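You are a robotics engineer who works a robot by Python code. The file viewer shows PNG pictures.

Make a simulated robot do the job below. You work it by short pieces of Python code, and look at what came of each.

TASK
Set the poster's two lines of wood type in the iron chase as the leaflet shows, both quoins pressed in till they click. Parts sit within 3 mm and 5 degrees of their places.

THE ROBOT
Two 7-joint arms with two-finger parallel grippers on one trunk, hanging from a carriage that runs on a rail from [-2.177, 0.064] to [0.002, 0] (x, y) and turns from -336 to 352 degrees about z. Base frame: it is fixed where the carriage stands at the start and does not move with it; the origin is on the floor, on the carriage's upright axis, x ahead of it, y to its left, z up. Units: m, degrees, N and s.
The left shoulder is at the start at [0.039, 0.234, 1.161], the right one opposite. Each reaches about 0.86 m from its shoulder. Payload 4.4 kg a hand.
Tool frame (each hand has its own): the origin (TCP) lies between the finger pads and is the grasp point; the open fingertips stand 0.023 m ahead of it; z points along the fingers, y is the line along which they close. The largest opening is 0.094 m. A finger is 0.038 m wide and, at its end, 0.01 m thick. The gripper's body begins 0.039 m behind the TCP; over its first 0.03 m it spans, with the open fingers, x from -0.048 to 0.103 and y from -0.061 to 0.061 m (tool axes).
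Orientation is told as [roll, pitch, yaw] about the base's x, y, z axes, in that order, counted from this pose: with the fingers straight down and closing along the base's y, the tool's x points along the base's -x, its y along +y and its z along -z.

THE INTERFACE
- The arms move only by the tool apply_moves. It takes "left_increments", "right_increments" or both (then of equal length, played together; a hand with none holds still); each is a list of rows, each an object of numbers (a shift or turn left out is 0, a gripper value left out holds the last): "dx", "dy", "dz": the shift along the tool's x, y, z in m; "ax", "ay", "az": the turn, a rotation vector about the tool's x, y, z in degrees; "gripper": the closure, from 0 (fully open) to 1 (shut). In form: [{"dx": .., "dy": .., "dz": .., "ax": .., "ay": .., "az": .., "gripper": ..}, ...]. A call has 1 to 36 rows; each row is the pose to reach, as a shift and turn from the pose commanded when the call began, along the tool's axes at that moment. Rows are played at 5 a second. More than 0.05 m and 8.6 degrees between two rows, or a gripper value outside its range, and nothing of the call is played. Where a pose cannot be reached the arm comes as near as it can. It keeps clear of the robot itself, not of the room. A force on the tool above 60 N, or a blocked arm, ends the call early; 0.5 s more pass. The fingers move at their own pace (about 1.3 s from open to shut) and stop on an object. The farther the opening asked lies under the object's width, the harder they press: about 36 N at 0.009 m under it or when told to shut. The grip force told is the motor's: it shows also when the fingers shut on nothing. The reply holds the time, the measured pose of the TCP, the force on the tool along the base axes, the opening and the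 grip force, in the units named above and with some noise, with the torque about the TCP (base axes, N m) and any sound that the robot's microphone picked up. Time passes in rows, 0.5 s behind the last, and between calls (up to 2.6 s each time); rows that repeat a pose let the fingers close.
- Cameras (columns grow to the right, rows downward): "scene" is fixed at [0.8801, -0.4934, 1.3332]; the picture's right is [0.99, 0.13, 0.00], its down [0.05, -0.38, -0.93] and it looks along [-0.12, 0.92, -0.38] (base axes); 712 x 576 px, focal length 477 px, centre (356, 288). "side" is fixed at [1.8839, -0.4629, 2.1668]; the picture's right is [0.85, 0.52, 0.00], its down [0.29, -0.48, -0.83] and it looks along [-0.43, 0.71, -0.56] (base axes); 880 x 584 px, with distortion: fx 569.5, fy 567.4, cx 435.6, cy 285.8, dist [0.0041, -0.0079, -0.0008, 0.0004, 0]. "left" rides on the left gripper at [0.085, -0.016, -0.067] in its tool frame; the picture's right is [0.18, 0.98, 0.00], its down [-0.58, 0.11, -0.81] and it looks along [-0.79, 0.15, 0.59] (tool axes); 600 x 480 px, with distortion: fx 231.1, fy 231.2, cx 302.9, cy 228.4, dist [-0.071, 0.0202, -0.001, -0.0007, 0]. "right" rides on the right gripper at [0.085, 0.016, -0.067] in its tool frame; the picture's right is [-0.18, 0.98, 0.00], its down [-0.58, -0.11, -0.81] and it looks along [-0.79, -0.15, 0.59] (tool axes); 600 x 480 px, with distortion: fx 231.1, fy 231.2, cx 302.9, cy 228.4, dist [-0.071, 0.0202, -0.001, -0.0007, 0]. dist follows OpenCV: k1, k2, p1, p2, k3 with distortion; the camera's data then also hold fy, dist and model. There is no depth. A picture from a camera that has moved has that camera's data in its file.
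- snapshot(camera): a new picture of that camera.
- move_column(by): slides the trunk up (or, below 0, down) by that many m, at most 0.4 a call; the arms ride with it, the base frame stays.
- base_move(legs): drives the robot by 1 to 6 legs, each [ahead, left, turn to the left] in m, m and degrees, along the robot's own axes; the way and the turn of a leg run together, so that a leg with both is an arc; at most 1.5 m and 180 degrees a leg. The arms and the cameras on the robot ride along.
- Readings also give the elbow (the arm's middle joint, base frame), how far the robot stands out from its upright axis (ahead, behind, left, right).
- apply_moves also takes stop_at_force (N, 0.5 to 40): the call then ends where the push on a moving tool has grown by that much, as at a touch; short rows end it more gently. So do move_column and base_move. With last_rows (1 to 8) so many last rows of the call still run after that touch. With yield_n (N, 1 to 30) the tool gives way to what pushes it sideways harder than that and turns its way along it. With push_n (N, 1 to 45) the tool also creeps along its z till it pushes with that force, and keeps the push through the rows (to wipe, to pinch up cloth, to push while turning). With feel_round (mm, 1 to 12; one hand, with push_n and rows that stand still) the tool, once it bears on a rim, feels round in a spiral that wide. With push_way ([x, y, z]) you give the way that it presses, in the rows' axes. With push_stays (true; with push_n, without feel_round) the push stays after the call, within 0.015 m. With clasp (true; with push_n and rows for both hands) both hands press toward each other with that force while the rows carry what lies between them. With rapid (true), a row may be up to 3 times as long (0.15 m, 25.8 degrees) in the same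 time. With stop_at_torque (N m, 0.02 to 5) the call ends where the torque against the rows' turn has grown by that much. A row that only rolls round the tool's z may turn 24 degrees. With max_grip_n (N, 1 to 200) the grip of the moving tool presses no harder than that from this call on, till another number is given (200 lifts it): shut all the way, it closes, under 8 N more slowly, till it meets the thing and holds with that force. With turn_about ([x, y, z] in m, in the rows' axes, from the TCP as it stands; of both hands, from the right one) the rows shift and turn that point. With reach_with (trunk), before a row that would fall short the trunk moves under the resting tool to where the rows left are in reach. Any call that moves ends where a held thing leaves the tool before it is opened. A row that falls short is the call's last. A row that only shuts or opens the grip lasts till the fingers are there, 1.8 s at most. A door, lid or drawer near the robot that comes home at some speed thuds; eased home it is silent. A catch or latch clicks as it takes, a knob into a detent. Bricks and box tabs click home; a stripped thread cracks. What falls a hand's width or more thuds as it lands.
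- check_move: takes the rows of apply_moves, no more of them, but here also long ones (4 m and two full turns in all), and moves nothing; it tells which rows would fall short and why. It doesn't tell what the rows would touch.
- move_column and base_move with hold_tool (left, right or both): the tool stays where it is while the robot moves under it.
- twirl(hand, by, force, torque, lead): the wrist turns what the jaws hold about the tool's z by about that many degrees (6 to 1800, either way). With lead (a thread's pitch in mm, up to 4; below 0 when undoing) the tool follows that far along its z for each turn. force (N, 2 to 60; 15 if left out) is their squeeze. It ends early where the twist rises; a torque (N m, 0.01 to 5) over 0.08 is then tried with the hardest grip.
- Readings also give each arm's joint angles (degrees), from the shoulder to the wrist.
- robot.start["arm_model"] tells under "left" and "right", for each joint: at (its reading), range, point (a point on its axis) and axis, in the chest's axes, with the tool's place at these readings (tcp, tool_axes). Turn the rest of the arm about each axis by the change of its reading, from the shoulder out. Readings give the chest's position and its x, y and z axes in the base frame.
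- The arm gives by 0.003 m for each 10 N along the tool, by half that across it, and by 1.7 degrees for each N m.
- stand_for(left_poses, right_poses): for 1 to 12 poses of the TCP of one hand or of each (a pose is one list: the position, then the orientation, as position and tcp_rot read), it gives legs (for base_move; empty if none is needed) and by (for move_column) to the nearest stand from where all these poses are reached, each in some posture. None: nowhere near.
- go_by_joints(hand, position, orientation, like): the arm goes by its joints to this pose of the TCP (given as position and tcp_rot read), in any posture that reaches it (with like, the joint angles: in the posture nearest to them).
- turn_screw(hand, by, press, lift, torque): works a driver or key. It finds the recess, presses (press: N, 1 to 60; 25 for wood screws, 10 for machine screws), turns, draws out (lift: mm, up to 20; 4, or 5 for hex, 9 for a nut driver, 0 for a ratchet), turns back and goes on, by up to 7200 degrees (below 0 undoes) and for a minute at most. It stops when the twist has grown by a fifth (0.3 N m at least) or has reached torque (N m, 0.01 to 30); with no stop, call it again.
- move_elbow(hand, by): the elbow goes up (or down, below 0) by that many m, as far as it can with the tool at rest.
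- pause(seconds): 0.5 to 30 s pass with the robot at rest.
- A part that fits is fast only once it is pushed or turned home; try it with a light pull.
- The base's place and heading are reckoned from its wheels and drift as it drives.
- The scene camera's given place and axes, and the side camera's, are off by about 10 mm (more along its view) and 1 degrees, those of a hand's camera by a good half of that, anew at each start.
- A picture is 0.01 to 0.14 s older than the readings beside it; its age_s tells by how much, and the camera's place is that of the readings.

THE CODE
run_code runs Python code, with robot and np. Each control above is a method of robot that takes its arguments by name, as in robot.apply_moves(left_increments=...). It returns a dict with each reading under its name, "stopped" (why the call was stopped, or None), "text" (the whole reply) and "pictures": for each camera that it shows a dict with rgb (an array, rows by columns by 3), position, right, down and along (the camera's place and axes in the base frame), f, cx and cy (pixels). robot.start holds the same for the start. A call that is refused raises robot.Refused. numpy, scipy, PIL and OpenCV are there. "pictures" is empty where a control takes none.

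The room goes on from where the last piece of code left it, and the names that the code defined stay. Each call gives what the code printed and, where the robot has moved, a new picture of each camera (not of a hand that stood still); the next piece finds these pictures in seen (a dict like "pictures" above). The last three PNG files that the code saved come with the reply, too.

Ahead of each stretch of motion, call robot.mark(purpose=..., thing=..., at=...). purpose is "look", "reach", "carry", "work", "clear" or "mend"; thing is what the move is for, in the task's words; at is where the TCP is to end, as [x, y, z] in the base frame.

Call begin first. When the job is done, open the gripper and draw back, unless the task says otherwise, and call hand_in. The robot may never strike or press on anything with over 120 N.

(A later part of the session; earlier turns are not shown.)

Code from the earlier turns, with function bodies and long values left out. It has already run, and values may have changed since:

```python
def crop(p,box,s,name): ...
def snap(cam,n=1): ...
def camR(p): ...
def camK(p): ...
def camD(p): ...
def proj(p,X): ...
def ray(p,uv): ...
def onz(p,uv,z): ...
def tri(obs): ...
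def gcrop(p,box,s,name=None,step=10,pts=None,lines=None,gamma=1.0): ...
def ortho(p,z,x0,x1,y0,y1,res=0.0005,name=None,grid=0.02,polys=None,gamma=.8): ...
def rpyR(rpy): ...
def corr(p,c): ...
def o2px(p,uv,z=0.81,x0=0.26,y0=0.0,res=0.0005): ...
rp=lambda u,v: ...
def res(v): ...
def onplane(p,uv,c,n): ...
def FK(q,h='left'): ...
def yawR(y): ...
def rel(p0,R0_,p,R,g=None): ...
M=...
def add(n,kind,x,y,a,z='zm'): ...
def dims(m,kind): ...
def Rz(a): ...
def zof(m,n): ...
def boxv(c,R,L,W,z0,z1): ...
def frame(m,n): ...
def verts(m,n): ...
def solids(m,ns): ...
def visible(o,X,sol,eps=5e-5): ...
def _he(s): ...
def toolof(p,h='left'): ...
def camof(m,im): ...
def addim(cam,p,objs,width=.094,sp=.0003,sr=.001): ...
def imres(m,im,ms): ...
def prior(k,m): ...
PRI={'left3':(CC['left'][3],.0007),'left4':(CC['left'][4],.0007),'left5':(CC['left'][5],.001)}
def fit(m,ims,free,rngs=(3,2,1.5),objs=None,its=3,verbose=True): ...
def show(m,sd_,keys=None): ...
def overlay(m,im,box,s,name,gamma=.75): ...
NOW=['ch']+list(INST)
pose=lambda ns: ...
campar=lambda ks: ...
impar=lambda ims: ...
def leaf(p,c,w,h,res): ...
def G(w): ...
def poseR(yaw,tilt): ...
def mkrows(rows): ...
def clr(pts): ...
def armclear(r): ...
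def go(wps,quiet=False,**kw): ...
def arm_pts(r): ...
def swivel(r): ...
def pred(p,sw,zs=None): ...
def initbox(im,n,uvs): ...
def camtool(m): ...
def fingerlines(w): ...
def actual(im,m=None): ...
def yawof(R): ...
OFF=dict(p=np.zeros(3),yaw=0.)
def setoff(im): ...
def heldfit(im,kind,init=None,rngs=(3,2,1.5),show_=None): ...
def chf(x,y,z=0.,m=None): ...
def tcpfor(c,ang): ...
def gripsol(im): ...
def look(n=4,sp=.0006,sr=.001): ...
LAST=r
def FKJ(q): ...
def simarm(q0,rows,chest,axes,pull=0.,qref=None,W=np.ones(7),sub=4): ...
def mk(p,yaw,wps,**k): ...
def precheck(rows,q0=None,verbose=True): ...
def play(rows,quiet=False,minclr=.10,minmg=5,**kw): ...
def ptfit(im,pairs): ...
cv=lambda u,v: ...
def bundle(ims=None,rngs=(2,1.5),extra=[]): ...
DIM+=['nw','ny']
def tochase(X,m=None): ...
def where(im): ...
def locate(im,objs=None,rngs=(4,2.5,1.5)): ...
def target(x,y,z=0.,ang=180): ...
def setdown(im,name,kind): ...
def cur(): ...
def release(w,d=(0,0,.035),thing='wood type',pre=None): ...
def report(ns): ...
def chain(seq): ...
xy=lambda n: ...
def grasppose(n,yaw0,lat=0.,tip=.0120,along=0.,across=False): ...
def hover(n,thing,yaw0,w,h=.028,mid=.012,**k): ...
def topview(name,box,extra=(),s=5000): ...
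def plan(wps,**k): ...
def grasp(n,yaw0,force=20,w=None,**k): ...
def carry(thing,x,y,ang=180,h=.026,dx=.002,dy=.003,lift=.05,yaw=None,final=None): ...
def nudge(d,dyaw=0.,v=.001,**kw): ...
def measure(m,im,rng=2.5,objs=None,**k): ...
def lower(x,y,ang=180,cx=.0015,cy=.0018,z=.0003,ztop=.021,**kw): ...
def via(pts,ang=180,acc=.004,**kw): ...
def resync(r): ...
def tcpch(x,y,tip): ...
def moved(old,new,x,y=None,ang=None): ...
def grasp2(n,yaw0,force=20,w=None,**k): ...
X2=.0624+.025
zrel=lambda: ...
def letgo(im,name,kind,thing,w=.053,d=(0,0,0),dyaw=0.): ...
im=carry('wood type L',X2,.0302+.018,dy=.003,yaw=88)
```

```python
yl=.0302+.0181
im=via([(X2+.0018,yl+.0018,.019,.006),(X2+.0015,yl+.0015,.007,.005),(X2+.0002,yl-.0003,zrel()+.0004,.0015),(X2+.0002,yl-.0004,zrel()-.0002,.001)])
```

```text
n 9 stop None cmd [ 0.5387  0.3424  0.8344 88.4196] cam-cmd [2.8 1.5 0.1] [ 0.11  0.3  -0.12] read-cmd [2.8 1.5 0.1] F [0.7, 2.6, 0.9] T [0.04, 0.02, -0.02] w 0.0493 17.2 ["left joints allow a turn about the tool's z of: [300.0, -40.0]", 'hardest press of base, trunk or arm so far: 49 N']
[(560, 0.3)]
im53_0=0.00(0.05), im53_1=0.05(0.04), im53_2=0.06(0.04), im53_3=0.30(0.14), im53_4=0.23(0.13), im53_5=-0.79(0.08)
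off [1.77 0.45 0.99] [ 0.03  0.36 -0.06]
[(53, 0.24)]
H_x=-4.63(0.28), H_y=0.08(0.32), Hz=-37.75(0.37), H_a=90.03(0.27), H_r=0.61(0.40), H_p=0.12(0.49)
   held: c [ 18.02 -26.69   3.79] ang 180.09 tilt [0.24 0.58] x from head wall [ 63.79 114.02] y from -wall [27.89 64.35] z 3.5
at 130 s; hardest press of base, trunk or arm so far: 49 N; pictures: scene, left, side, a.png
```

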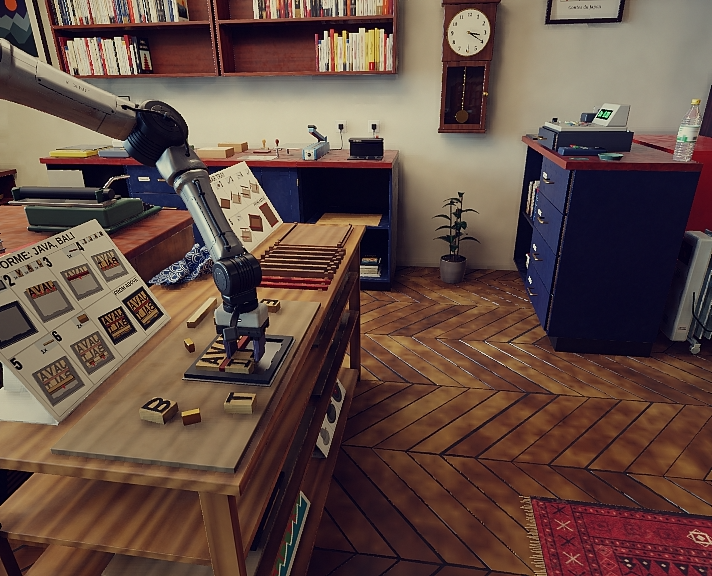

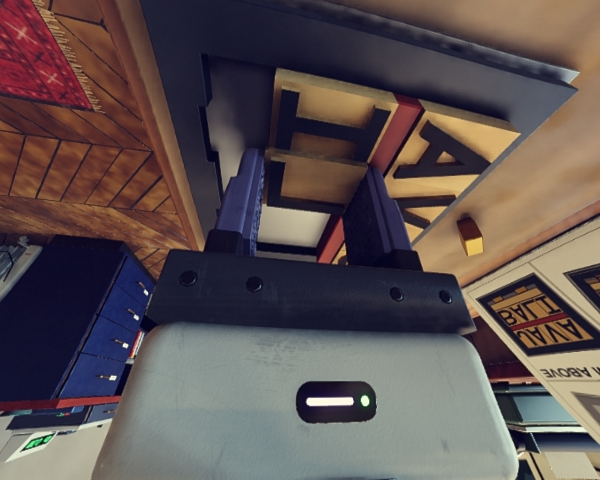

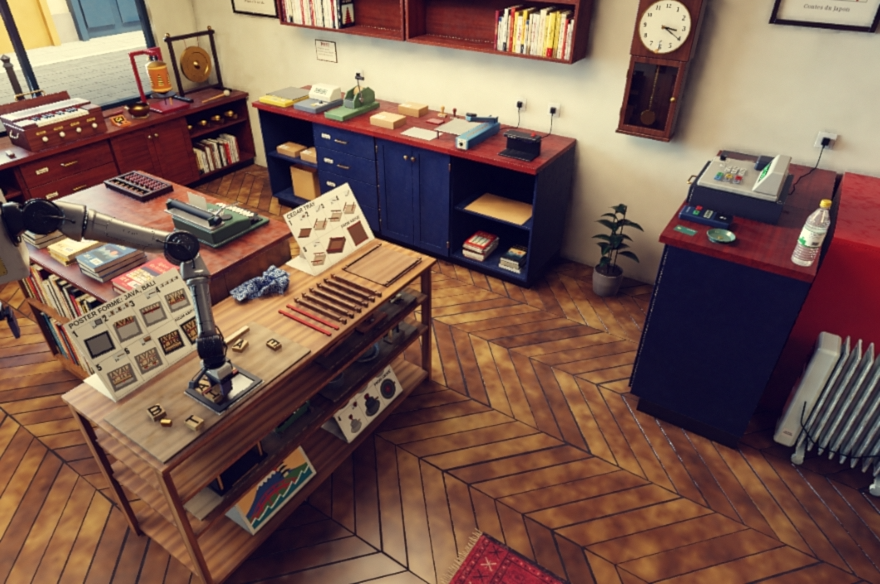

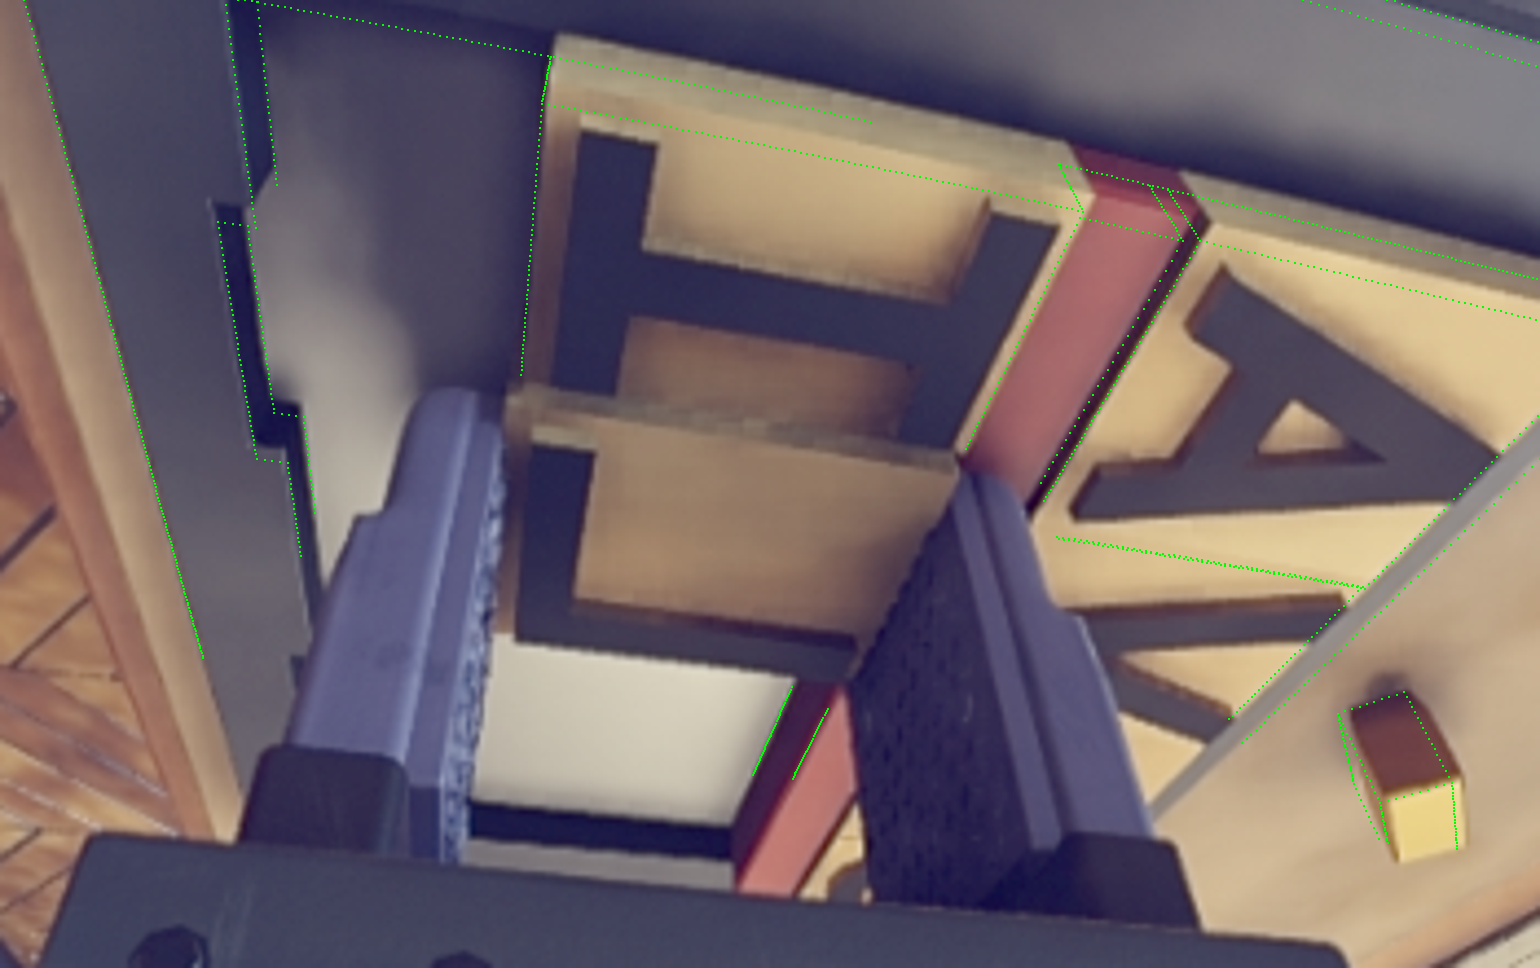

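```python
def score(im,objs=None):
    ms=measure(M,im,1.5,objs); r=imres(M,im,ms); return float((np.concatenate([a['w'] for a in ms])*np.exp(-(r/.6)**2)).sum())
def locate(im,objs=None,rngs=(3,2,1.5)):
    ks=impar([im]); R=camR(im['p']); best=None; t0=toolof(im['p'])[0]
    starts=[np.zeros(3)]+[im['cmd']['p']+np.array([.0004,.0012,.0007])+np.array(d)-t0 for d in [(0,0,0),(0,.0015,0),(0,-.0015,0),(.0013,0,0),(-.0013,0,0)]]
    for d in starts:
        M.update(zip(ks,np.r_[0,0,0,R@d])); s=fit(M,[im],ks,rngs=(3,2,1.5),objs=objs,verbose=False,its=2); sc_=score(im,objs)
        if best is None or sc_>best[0]: best=(sc_,[M[k] for k in ks])
    M.update(zip(ks,best[1])); print('   score %.0f'%best[0],(np.array(best[1][3:])*1e3).round(1),end=' '); setoff(im)
locate(im); M['H_x']=-.00415; heldfit(im,'L',rngs=(1.5,)); where(im)
overlay(M,im,(150,20,520,280),4.2,'a.png',gamma=.6)
```

```text
score 472 [0.1 1.4 0.4] off [1.68 2.17 1.24] [ 0.04  0.33 -0.05]
[(57, 0.26)]
H_x=-4.58(0.30), H_y=0.13(0.29), Hz=-37.74(0.37), H_a=90.02(0.26), H_r=0.63(0.40), H_p=0.11(0.47)
   held: c [ 17.86 -24.92   4.05] ang 180.09 tilt [0.22 0.6 ] x from head wall [ 63.63 113.86] y from -wall [29.66 66.12] z 3.76
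at 130 s; hardest press of base, trunk or arm so far: 49 N; pictures: a.png
```

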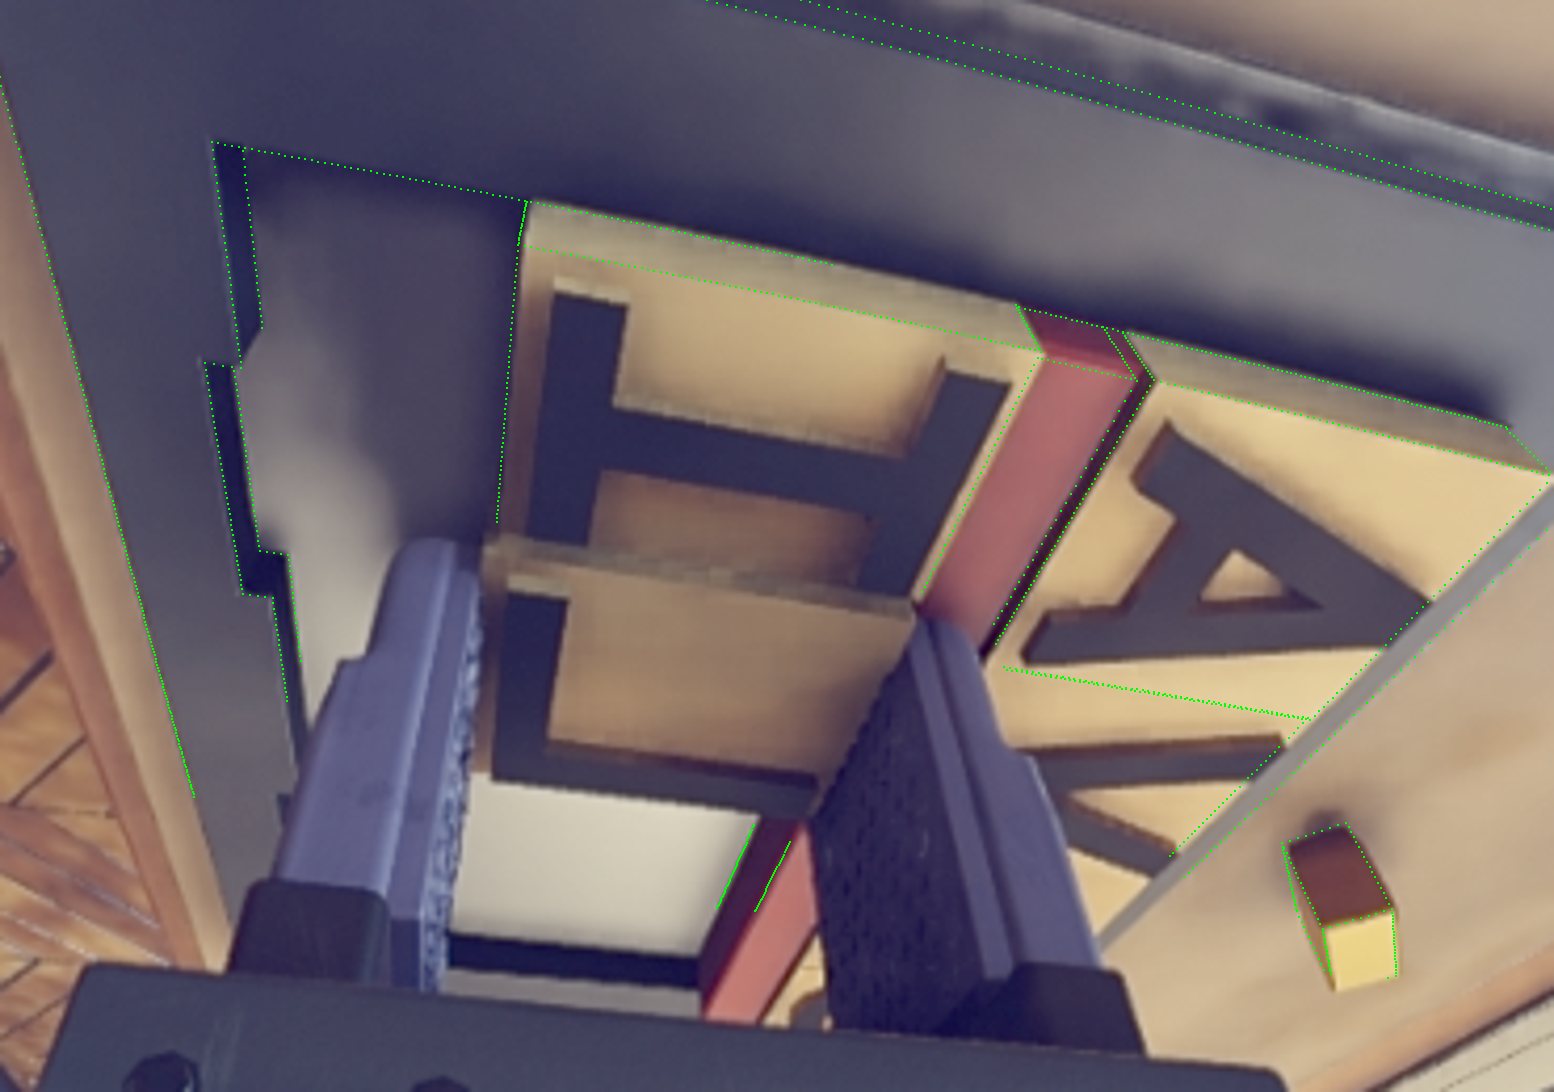

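```python
im=letgo(im,'l','L','wood type L',d=(-.0009,.0003,-.0012))
import shutil; shutil.copy('a.png','c.png')
def hover(n,thing,yaw0,w,h=.028,mid=.012,**k):
    p,y=grasppose(n,yaw0,**k); robot.mark(purpose='reach',thing=thing,at=p.round(4).tolist())
    p=p-OFF['p']
    r=play(plan([dict(p=p+[0,0,h+mid],yaw=y-OFF['yaw'],w=w),dict(p=p+[0,0,h])],wmax=8.4)); im=look()
    locate(im)
    PRI.update({k_:(M[k_],.001 if k_[-1]!='a' else .02) for k_ in pose([n])})
    s=fit(M,[im],impar([im])+pose([n]),rngs=(3,2,1.5)); show(M,s,pose([n])+impar([im])); setoff(im)
    for k_ in pose([n]): PRI.pop(k_)
    overlay(M,im,(60,0,560,270),3,'a.png',gamma=.7); return im
V=tochase(verts(M,'l')).mean(0)+[M['Di']/2,M['Wi']/2,0]
if abs(V[0]-X2)<.0015 and abs(V[1]-yl)<.001:
    im=hover('A2','wood type A',17.5,.062,lat=-.005,tip=.0150,h=.026,mid=.016)
```

```text
n 7 stop None cmd [ 0.5378  0.3427  0.8682 88.4196] cam-cmd [-1.3  1.4  0.2] [ 0.1   0.1  -0.12] read-cmd [-1.3  1.4  0.2] F [-0.4, 0.0, -0.3] T [-0.01, -0.01, 0.01] w 0.0536 0.0 ["left joints allow a turn about the tool's z of: [300.0, -40.0]", 'hardest press of base, trunk or arm so far: 49 N']
   score 568 [ 0.4  0.1 -0.1] off [-0.53  1.56 -0.33] [ 0.11  0.08 -0.03]
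[(955, 0.27)]
   l c [87.8  48.47] ang 179.91 x [ 62.69 112.92] y [30.23 66.7 ]
off [-0.55  1.55 -0.28] [ 0.11  0.08 -0.02]
   pre: clear 0.245 margin [66. 63. 70. 61. 54. 72. 43.] q [ -0.  81. -73.  75. 110. -17.  21.] sw 68
n 15 stop None cmd [ 0.4156  0.5397  0.8553 17.3395] cam-cmd [-0.  -0.1  0.9] [0.19 0.06 0.26] read-cmd [-0.  -0.1  0.9] F [0.4, 0.2, -0.6] T [-0.01, 0.02, 0.02] w 0.0625 0.1 ["left joints allow a turn about the tool's z of: [190.0, -190.0]", 'hardest press of base, trunk or arm so far: 49 N']
   q [4.5, 81.7, -79.2, 75.3, 110.8, -16.4, 20.6] elbow [0.3142, 0.5131, 1.3285] chest [-0.0013, -0.0002, 1.411] clear [0.338 0.245]
   score 583 [ 0.2 -0.2  1. ] off [0.37 0.9  0.79] [0.23 0.05 0.3 ]
[(806, 0.21)]
A2_x=410.40(0.10), A2_y=539.92(0.15), A2_a=107.11(0.30), im55_0=-0.04(0.05), im55_1=-0.00(0.03), im55_2=0.01(0.03), im55_3=0.21(0.15), im55_4=-0.11(0.14), im55_5=0.99(0.08)
off [0.38 0.96 0.86] [0.23 0.05 0.29]
at 136 s; hardest press of base, trunk or arm so far: 49 N; pictures: scene, left, side, c.png, a.png
```

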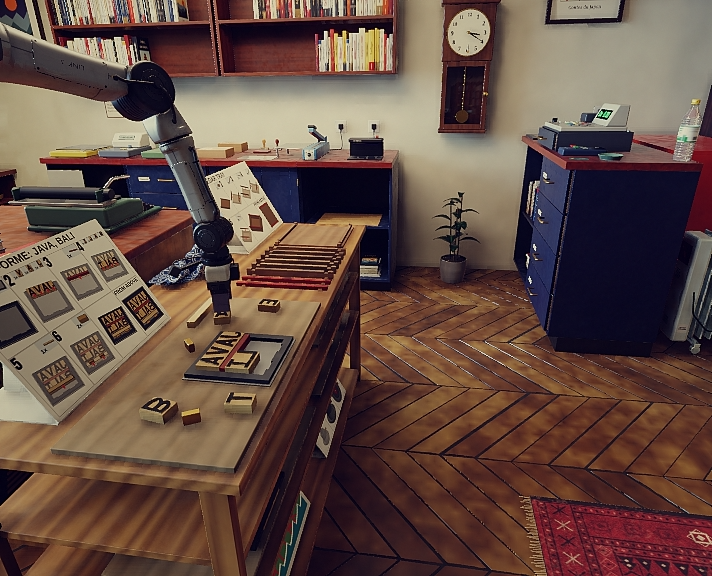

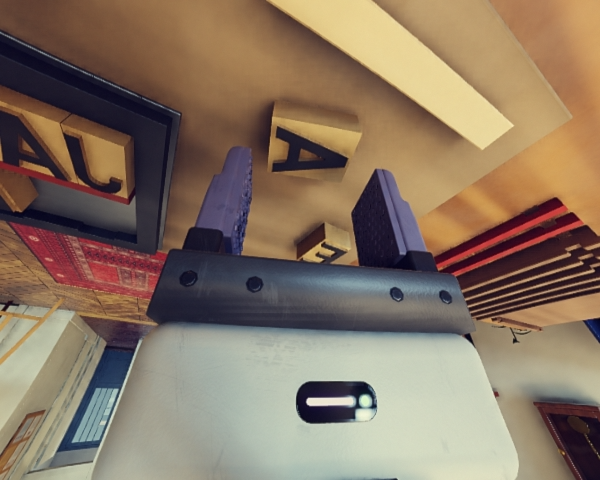

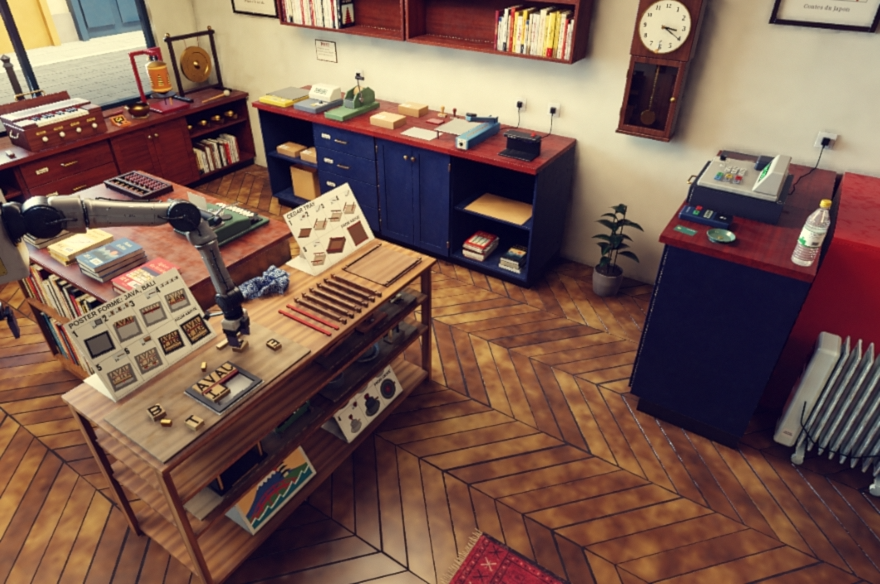

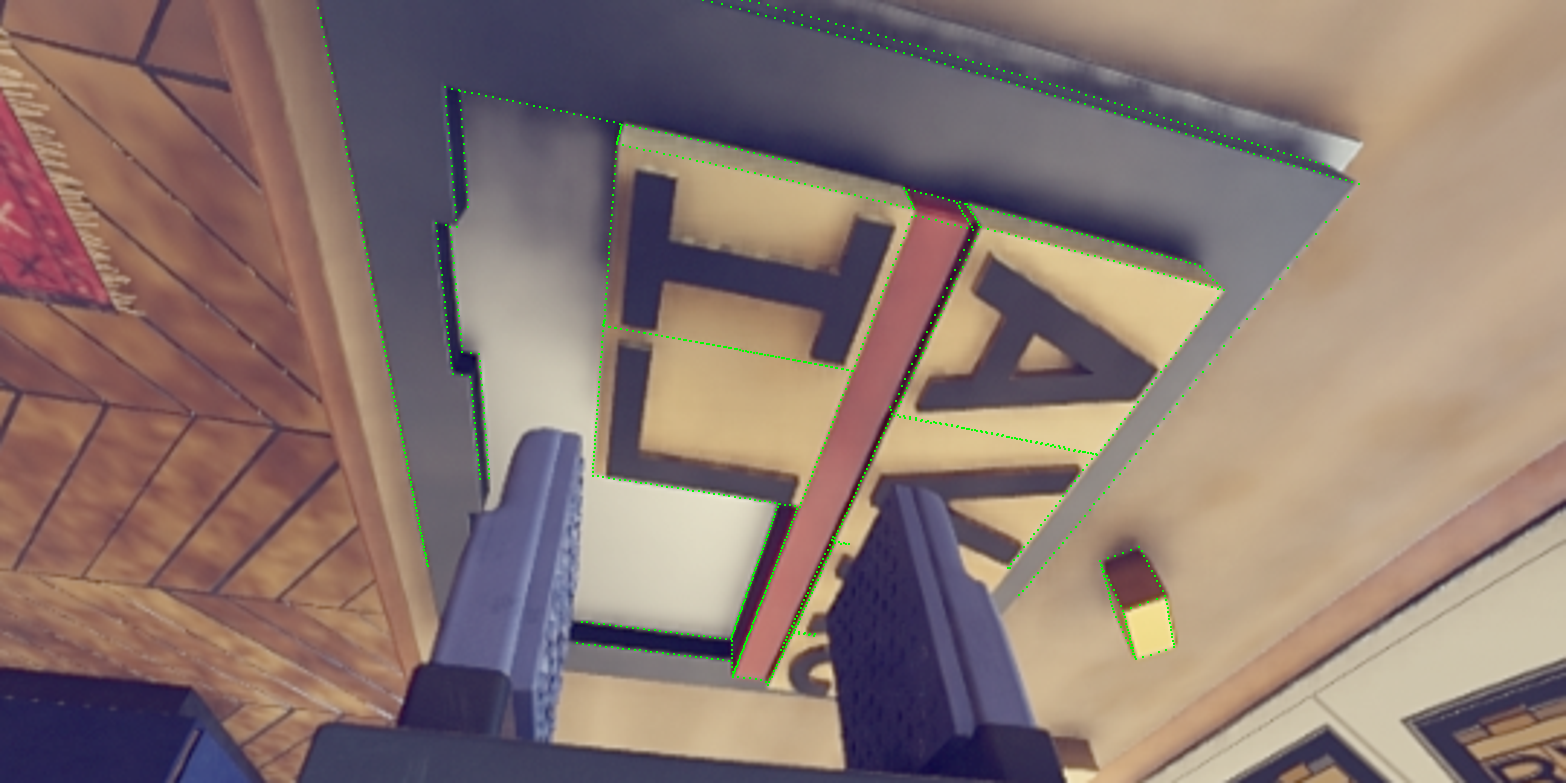

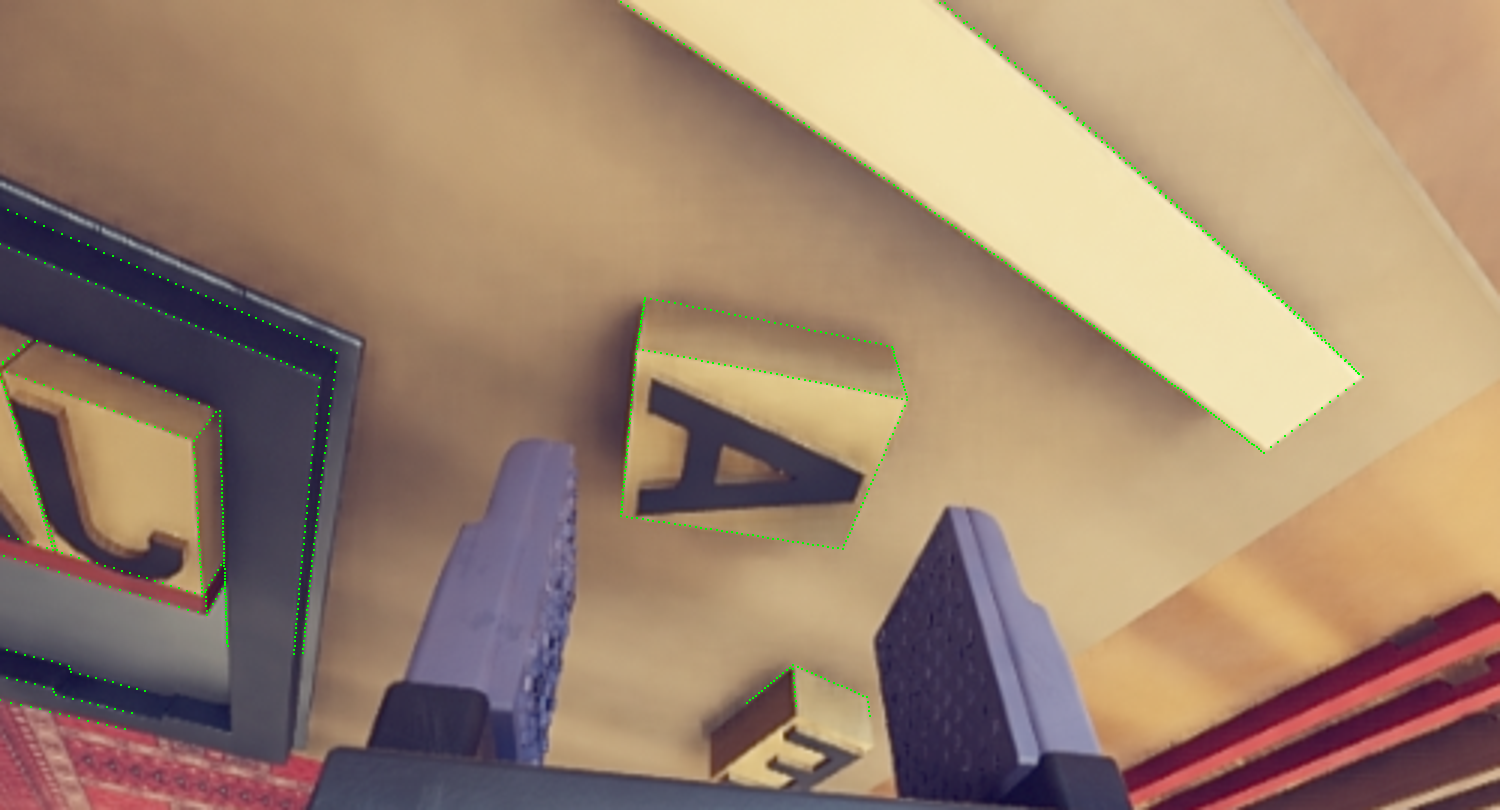

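```python
im=grasp2('A2',17.5,lat=-.005,tip=.0150)
assert .047<LAST['left_gripper_width']<.051
ya=.0663+.019
im=carry('wood type A',X2,ya,dy=.003,yaw=88)
```

```text
n 7 stop None cmd [ 0.4148  0.5404  0.8289 16.8172] cam-cmd [-0.8  0.2  0.5] [ 0.22 -0.04  0.18] read-cmd [-0.8  0.2  0.5] F [-0.1, 0.9, -0.4] T [-0.03, 0.02, -0.03] w 0.0625 0.1 ["left joints allow a turn about the tool's z of: [190.0, -190.0]", 'hardest press of base, trunk or arm so far: 49 N']
off [0.32 1.15 0.75] [0.23 0.09 0.26]
   dz -0.69
n 2 stop None cmd [ 0.4148  0.5404  0.8282 16.8172] cam-cmd [-0.3  1.1  1. ] [0.19 0.06 0.38] read-cmd [-0.3  1.1  1. ] F [-0.4, -0.1, -0.5] T [-0.03, 0.0, 0.0] w 0.0489 21.2 ["left joints allow a turn about the tool's z of: [190.0, -190.0]", 'hardest press of base, trunk or arm so far: 49 N']
off [0.79 2.26 0.66] [0.22 0.06 0.27]
[(94, 0.1)]
H_x=-5.68(0.38), H_y=0.17(0.19), Hz=-37.98(0.41), H_a=89.98(0.24), H_r=0.03(0.33), H_p=0.12(0.40)
[(94, 0.11)]
H_x=-5.73(0.30), H_y=0.16(0.19), Hz=-37.93(0.30), H_a=89.98(0.24), H_r=0.04(0.32), H_p=0.13(0.40)
   pre: clear 0.233 margin [72. 62. 65. 62. 48. 73. 50.] q [ 20.  70. -68.  75.  78. -41. 120.] sw 31
n 18 stop None cmd [ 0.5412  0.3839  0.8571 88.0545] cam-cmd [-0.2  1.5  0.6] [0.3  0.09 0.05] read-cmd [-0.2  1.5  0.6] F [0.7, 0.0, -0.2] T [-0.01, -0.02, 0.01] w 0.0489 21.0 ["left joints allow a turn about the tool's z of: [290.0, -50.0]", 'hardest press of base, trunk or arm so far: 49 N']
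   q [26.9, 70.7, -78.3, 75.5, 80.3, -38.6, 121.7] elbow [0.3557, 0.4663, 1.2792] chest [-0.0007, 0.0, 1.4106] clear [0.325 0.332]
   score 446 [ 0.1 -0.7 -0. ] off [-0.6   1.13  0.1 ] [0.32 0.06 0.12]
[(118, 0.07)]
H_x=-5.79(0.22), H_y=0.21(0.19), Hz=-37.84(0.26), H_a=89.97(0.24), H_r=0.06(0.26), H_p=0.14(0.38)
   held: c [16.96 14.53 25.5 ] ang 179.84 tilt [-0.07 -0.26] x from head wall [ 62.71 112.99] y from -wall [ 68.19 106.49] z 25.39
at 143 s; hardest press of base, trunk or arm so far: 49 N; pictures: scene, left, side, b.png, a.png
```

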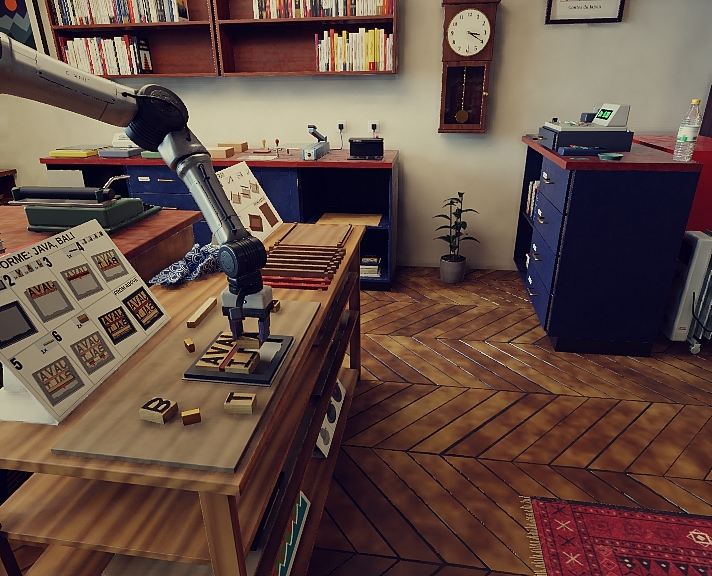

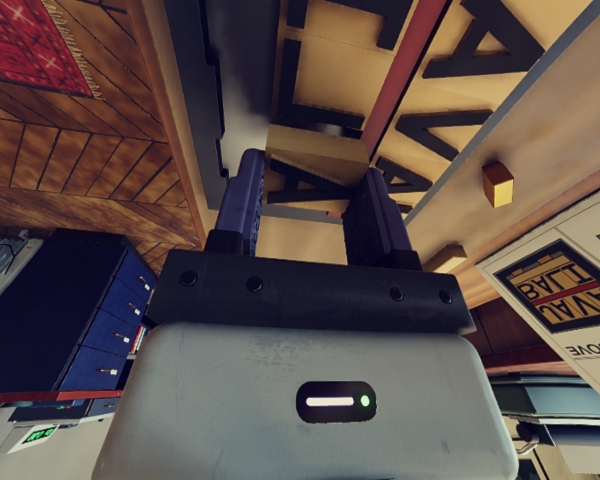

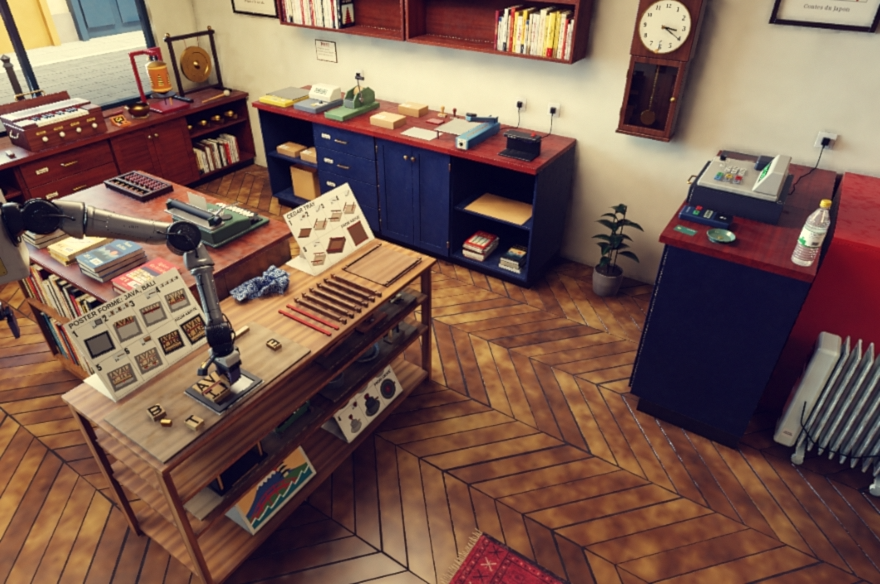

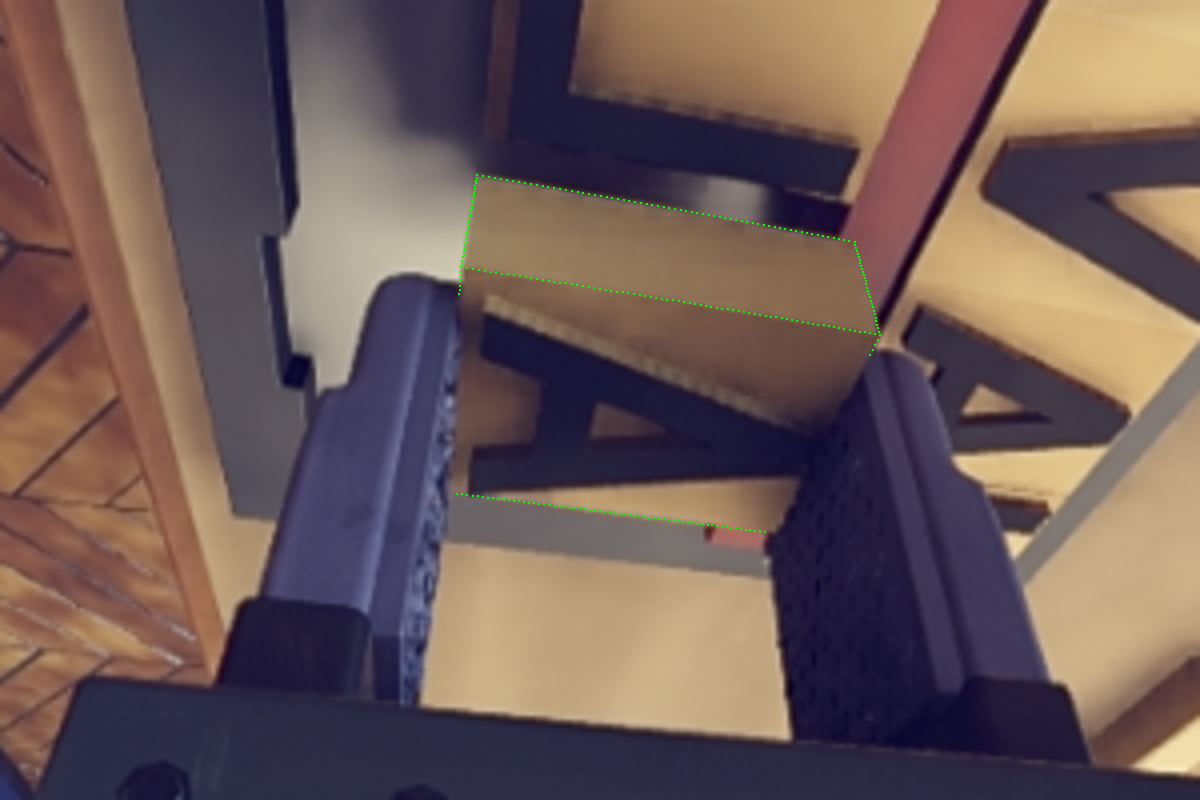

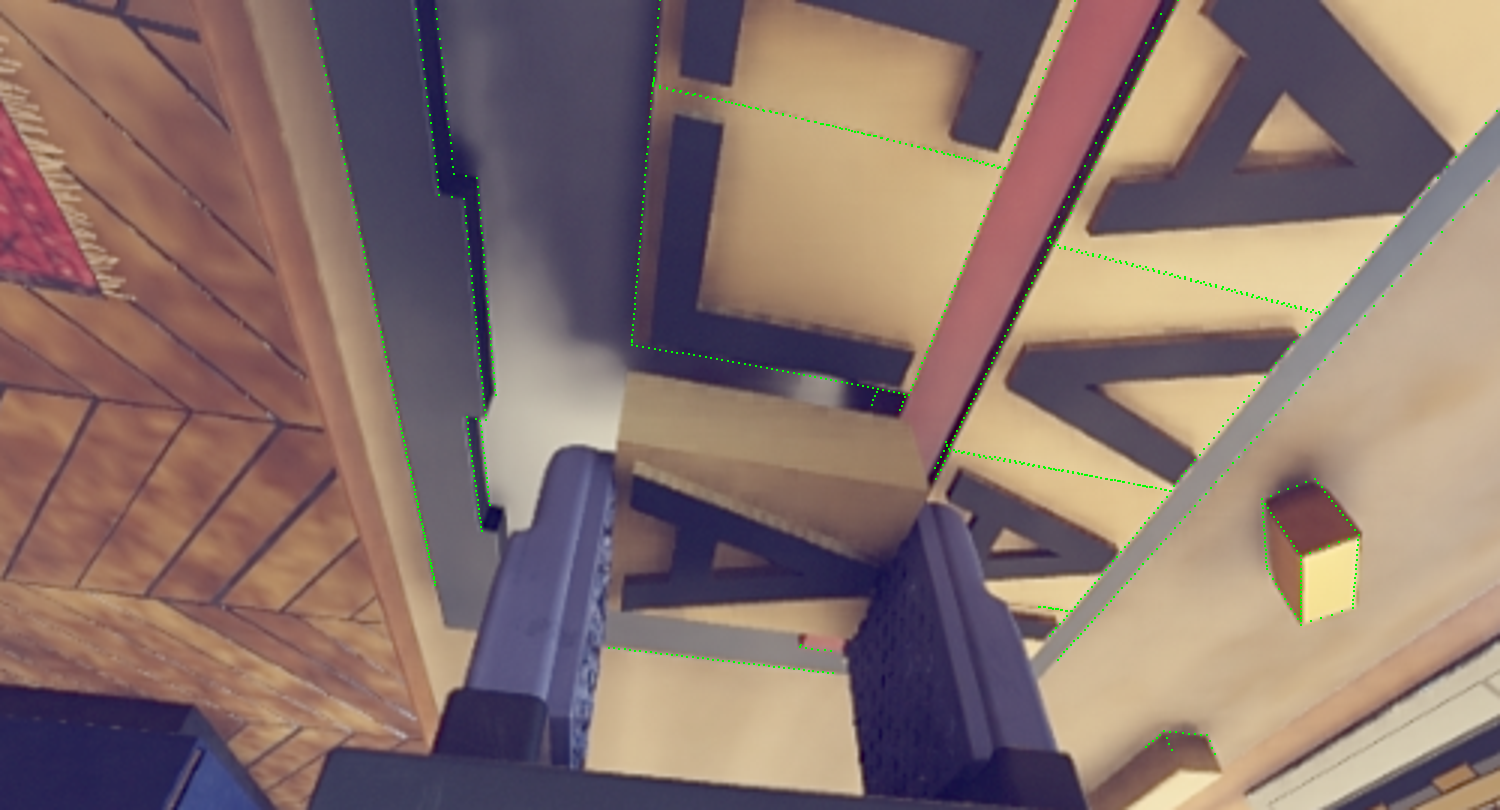

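```python
lag=np.array([.0008,.0018,.0009])-OFF['p']
im=via([(X2+.0016,ya+.0018,.019,.006),(X2+.0012,ya+.0012,.007,.005),(X2+.0002-lag[0],ya-lag[1],zrel()+.0005-lag[2],.0015),(X2+.0002-lag[0],ya-.0001-lag[1],zrel()-lag[2],.001)])
```

```text
n 10 stop None cmd [ 0.5395  0.3813  0.8337 88.2169] cam-cmd [2.1 1.9 2.8] [ 0.1  -0.   -0.12] read-cmd [2.1 1.9 2.8] F [0.5, -0.2, 4.5] T [-0.11, 0.21, -0.04] w 0.0489 20.9 ["left joints allow a turn about the tool's z of: [290.0, -50.0]", 'hardest press of base, trunk or arm so far: 49 N']
   score 469 [0.  1.  0.8] off [1.94 1.82 1.78] [ 0.15  0.14 -0.01]
[(59, 0.13)]
H_x=-5.58(0.28), H_y=0.24(0.26), Hz=-38.08(0.31), H_a=89.95(0.26), H_r=0.14(0.53), H_p=-0.02(0.47)
   held: c [17.7  12.79  3.56] ang 179.85 tilt [0.17 0.  ] x from head wall [ 63.45 113.72] y from -wall [ 66.45 104.74] z 3.49
at 145 s; hardest press of base, trunk or arm so far: 49 N; pictures: scene, left, side, a.png
```

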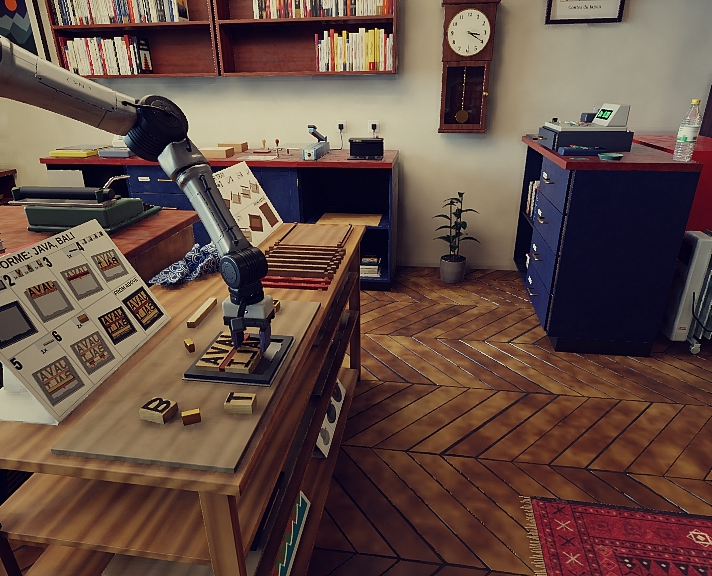

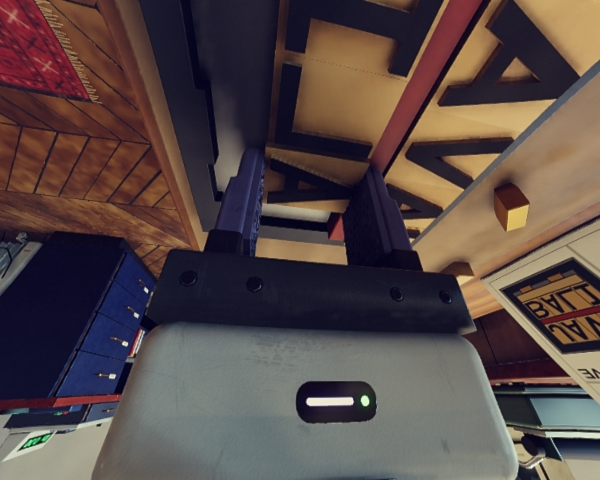

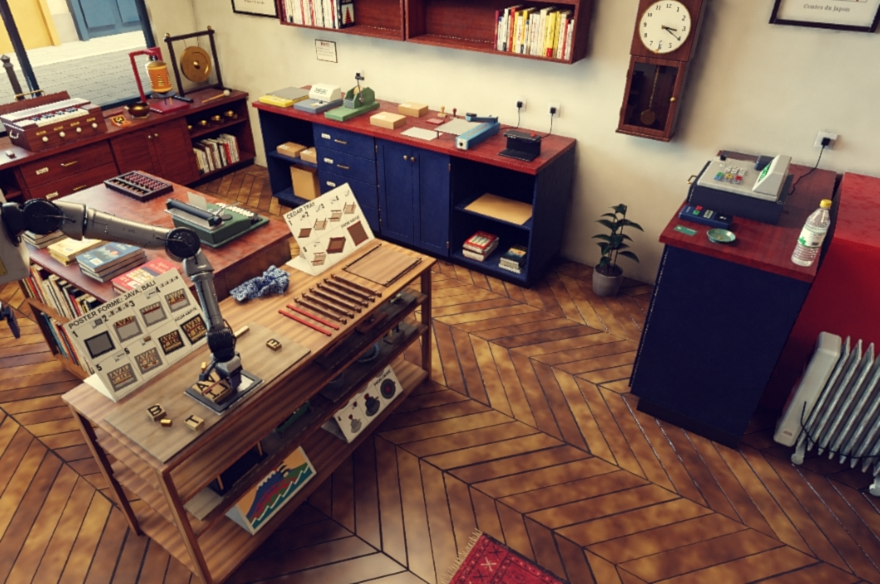

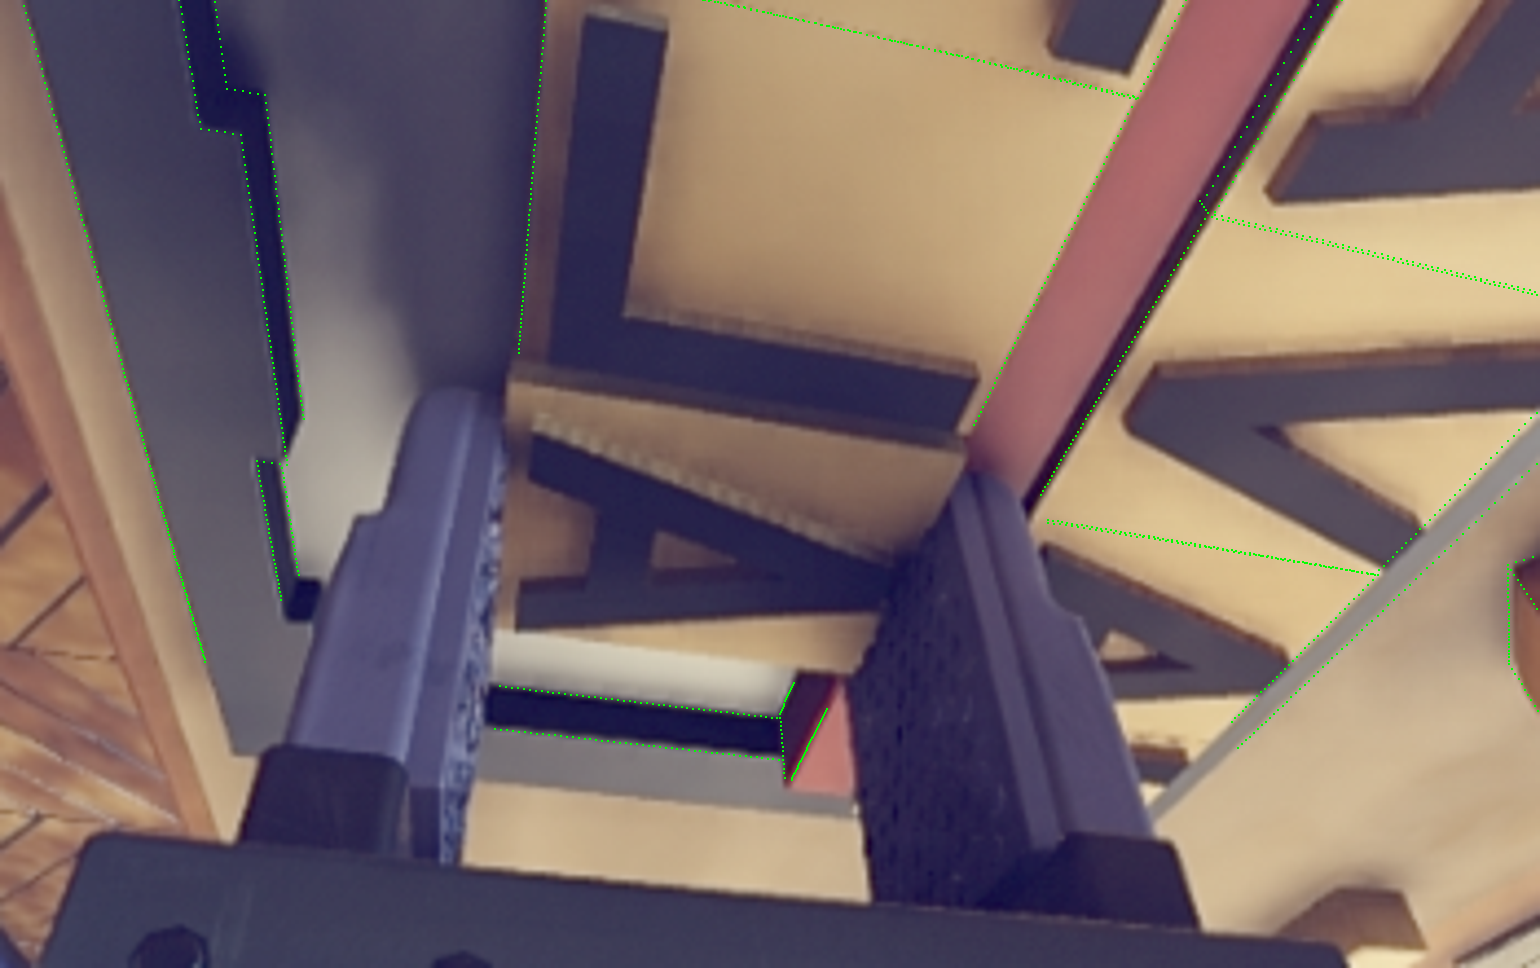

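```python
TIP=.0244
zrel=lambda: M['hr']+.0005+M['Hz']+TIP
im=letgo(im,'a3','A','wood type A',d=(-.0002,-.0003,.0012))
sd_=bundle(); show(M,sd_,DIM+pose(['ch'])+campar(['left'])); report(['a1','v','a2','j','r2','i','l','a3']); setoff(im)
topview('b.png',(.35,.63,.03,.25),[grasppose('B2',79,lat=-.003)+(.062,)],s=3000)
```

```text
n 7 stop None cmd [ 0.5392  0.381   0.8699 88.2169] cam-cmd [1.  0.7 1.6] [ 0.2  -0.11 -0.12] read-cmd [1.  0.7 1.6] F [-0.3, 0.0, 0.6] T [-0.01, -0.01, 0.01] w 0.0532 0.1 ["left joints allow a turn about the tool's z of: [290.0, -50.0]", 'hardest press of base, trunk or arm so far: 49 N']
   score 519 [-0.7  0.1  0.4] off [0.89 0.79 1.23] [ 0.21 -0.07  0.  ]
[(886, 0.24)]
   a3 c [87.72 85.44] ang 179.92 x [ 62.61 112.83] y [ 66.34 104.55]
off [0.87 0.8  1.22] [ 0.21 -0.08  0.  ]
[(662, 0.14), (319, 0.28), (914, 0.17), (582, 0.14), (801, 0.18), (492, 0.11), (781, 0.14), (424, 0.19), (220, 0.27), (372, 0.14), (512, 0.16), (508, 0.21), (516, 0.18), (458, 0.21), (697, 0.21), (614, 0.1), (564, 0.15), (272, 0.29), (351, 0.18), (626, 0.17), (620, 0.17), (616, 0.16), (743, 0.22), (396, 0.18), (264, 0.14), (679, 0.21), (720, 0.22), (718, 0.22), (793, 0.25), (755, 0.15), (680, 0.19), (445, 0.12), (410, 0.12), (435, 0.12), (486, 0.14), (380, 0.26), (145, 0.21), (892, 0.23), (947, 0.28), (974, 0.28), (695, 0.16), (817, 0.23), (822, 0.18), (338, 0.19), (335, 0.17), (257, 0.18), (571, 0.13), (649, 0.15), (665, 0.15), (321, 0.16), (261, 0.16), (183, 0.19), (818, 0.21), (787, 0.24), (910, 0.18), (805, 0.14), (718, 0.18), (615, 0.2), (757, 0.15), (827, 0.13), (848, 0.16)]
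zm=790.63(0.75), ztab=778.70(0.87), tp=2.92(0.06), hc=9.33(0.03), Wi=145.62(0.10), Di=141.82(0.10), ww=17.84(0.02), nd=3.89(0.02), Lb=50.22(0.05), Hb=19.81(0.04), wA=38.20(0.04), wV=38.04(0.07), wJ=30.93(0.05), wB=40.17(0.11), wL=36.25(0.12), wI=30.30(0.07), wT=34.51(0.44), wE=32.35(0.30), Lr=143.19(0.14), wr=11.99(0.04), hr=17.29(0.09), Lf=144.02(0.19), wf=19.04(0.04), hf=16.90(0.09), Lq=29.97(0.06), wq=11.60(0.05), hq=20.74(0.05), nw=31.05(0.17), ny=35.95(0.09), ch_x=523.06(0.10), ch_y=365.40(0.10), ch_a=-1.73(0.04), left0=-0.22(0.02), left1=-0.15(0.03), left2=-0.14(0.02), left3=-2.38(0.12), left4=1.65(0.60), left5=-6.58(0.45)
   a1 c [24.81 18.99] ang 180.00 x [-0.3  49.92] y [-0.11 38.09]
   v c [24.95 57.1 ] ang 179.95 x [-0.18 50.08] y [38.06 76.14]
   a2 c [25.01 95.24] ang 180.20 x [-0.16 50.19] y [ 76.06 114.43]
   j c [ 25.13 129.41] ang 179.61 x [-0.08 50.35] y [113.77 145.04]
   r2 c [55.96 72.41] ang 89.86 x [49.78 62.13] y [  0.8  144.02]
   i c [87.41 15.12] ang 180.04 x [ 62.29 112.53] y [-0.05 30.29]
   l c [87.65 48.33] ang 179.78 x [ 62.47 112.83] y [30.11 66.55]
   a3 c [87.66 85.32] ang 179.89 x [ 62.51 112.8 ] y [ 66.17 104.46]
off [0.96 0.72 1.19] [ 0.19 -0.13 -0.03]
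at 147 s; hardest press of base, trunk or arm so far: 49 N; pictures: scene, left, side, a.png, b.png
```

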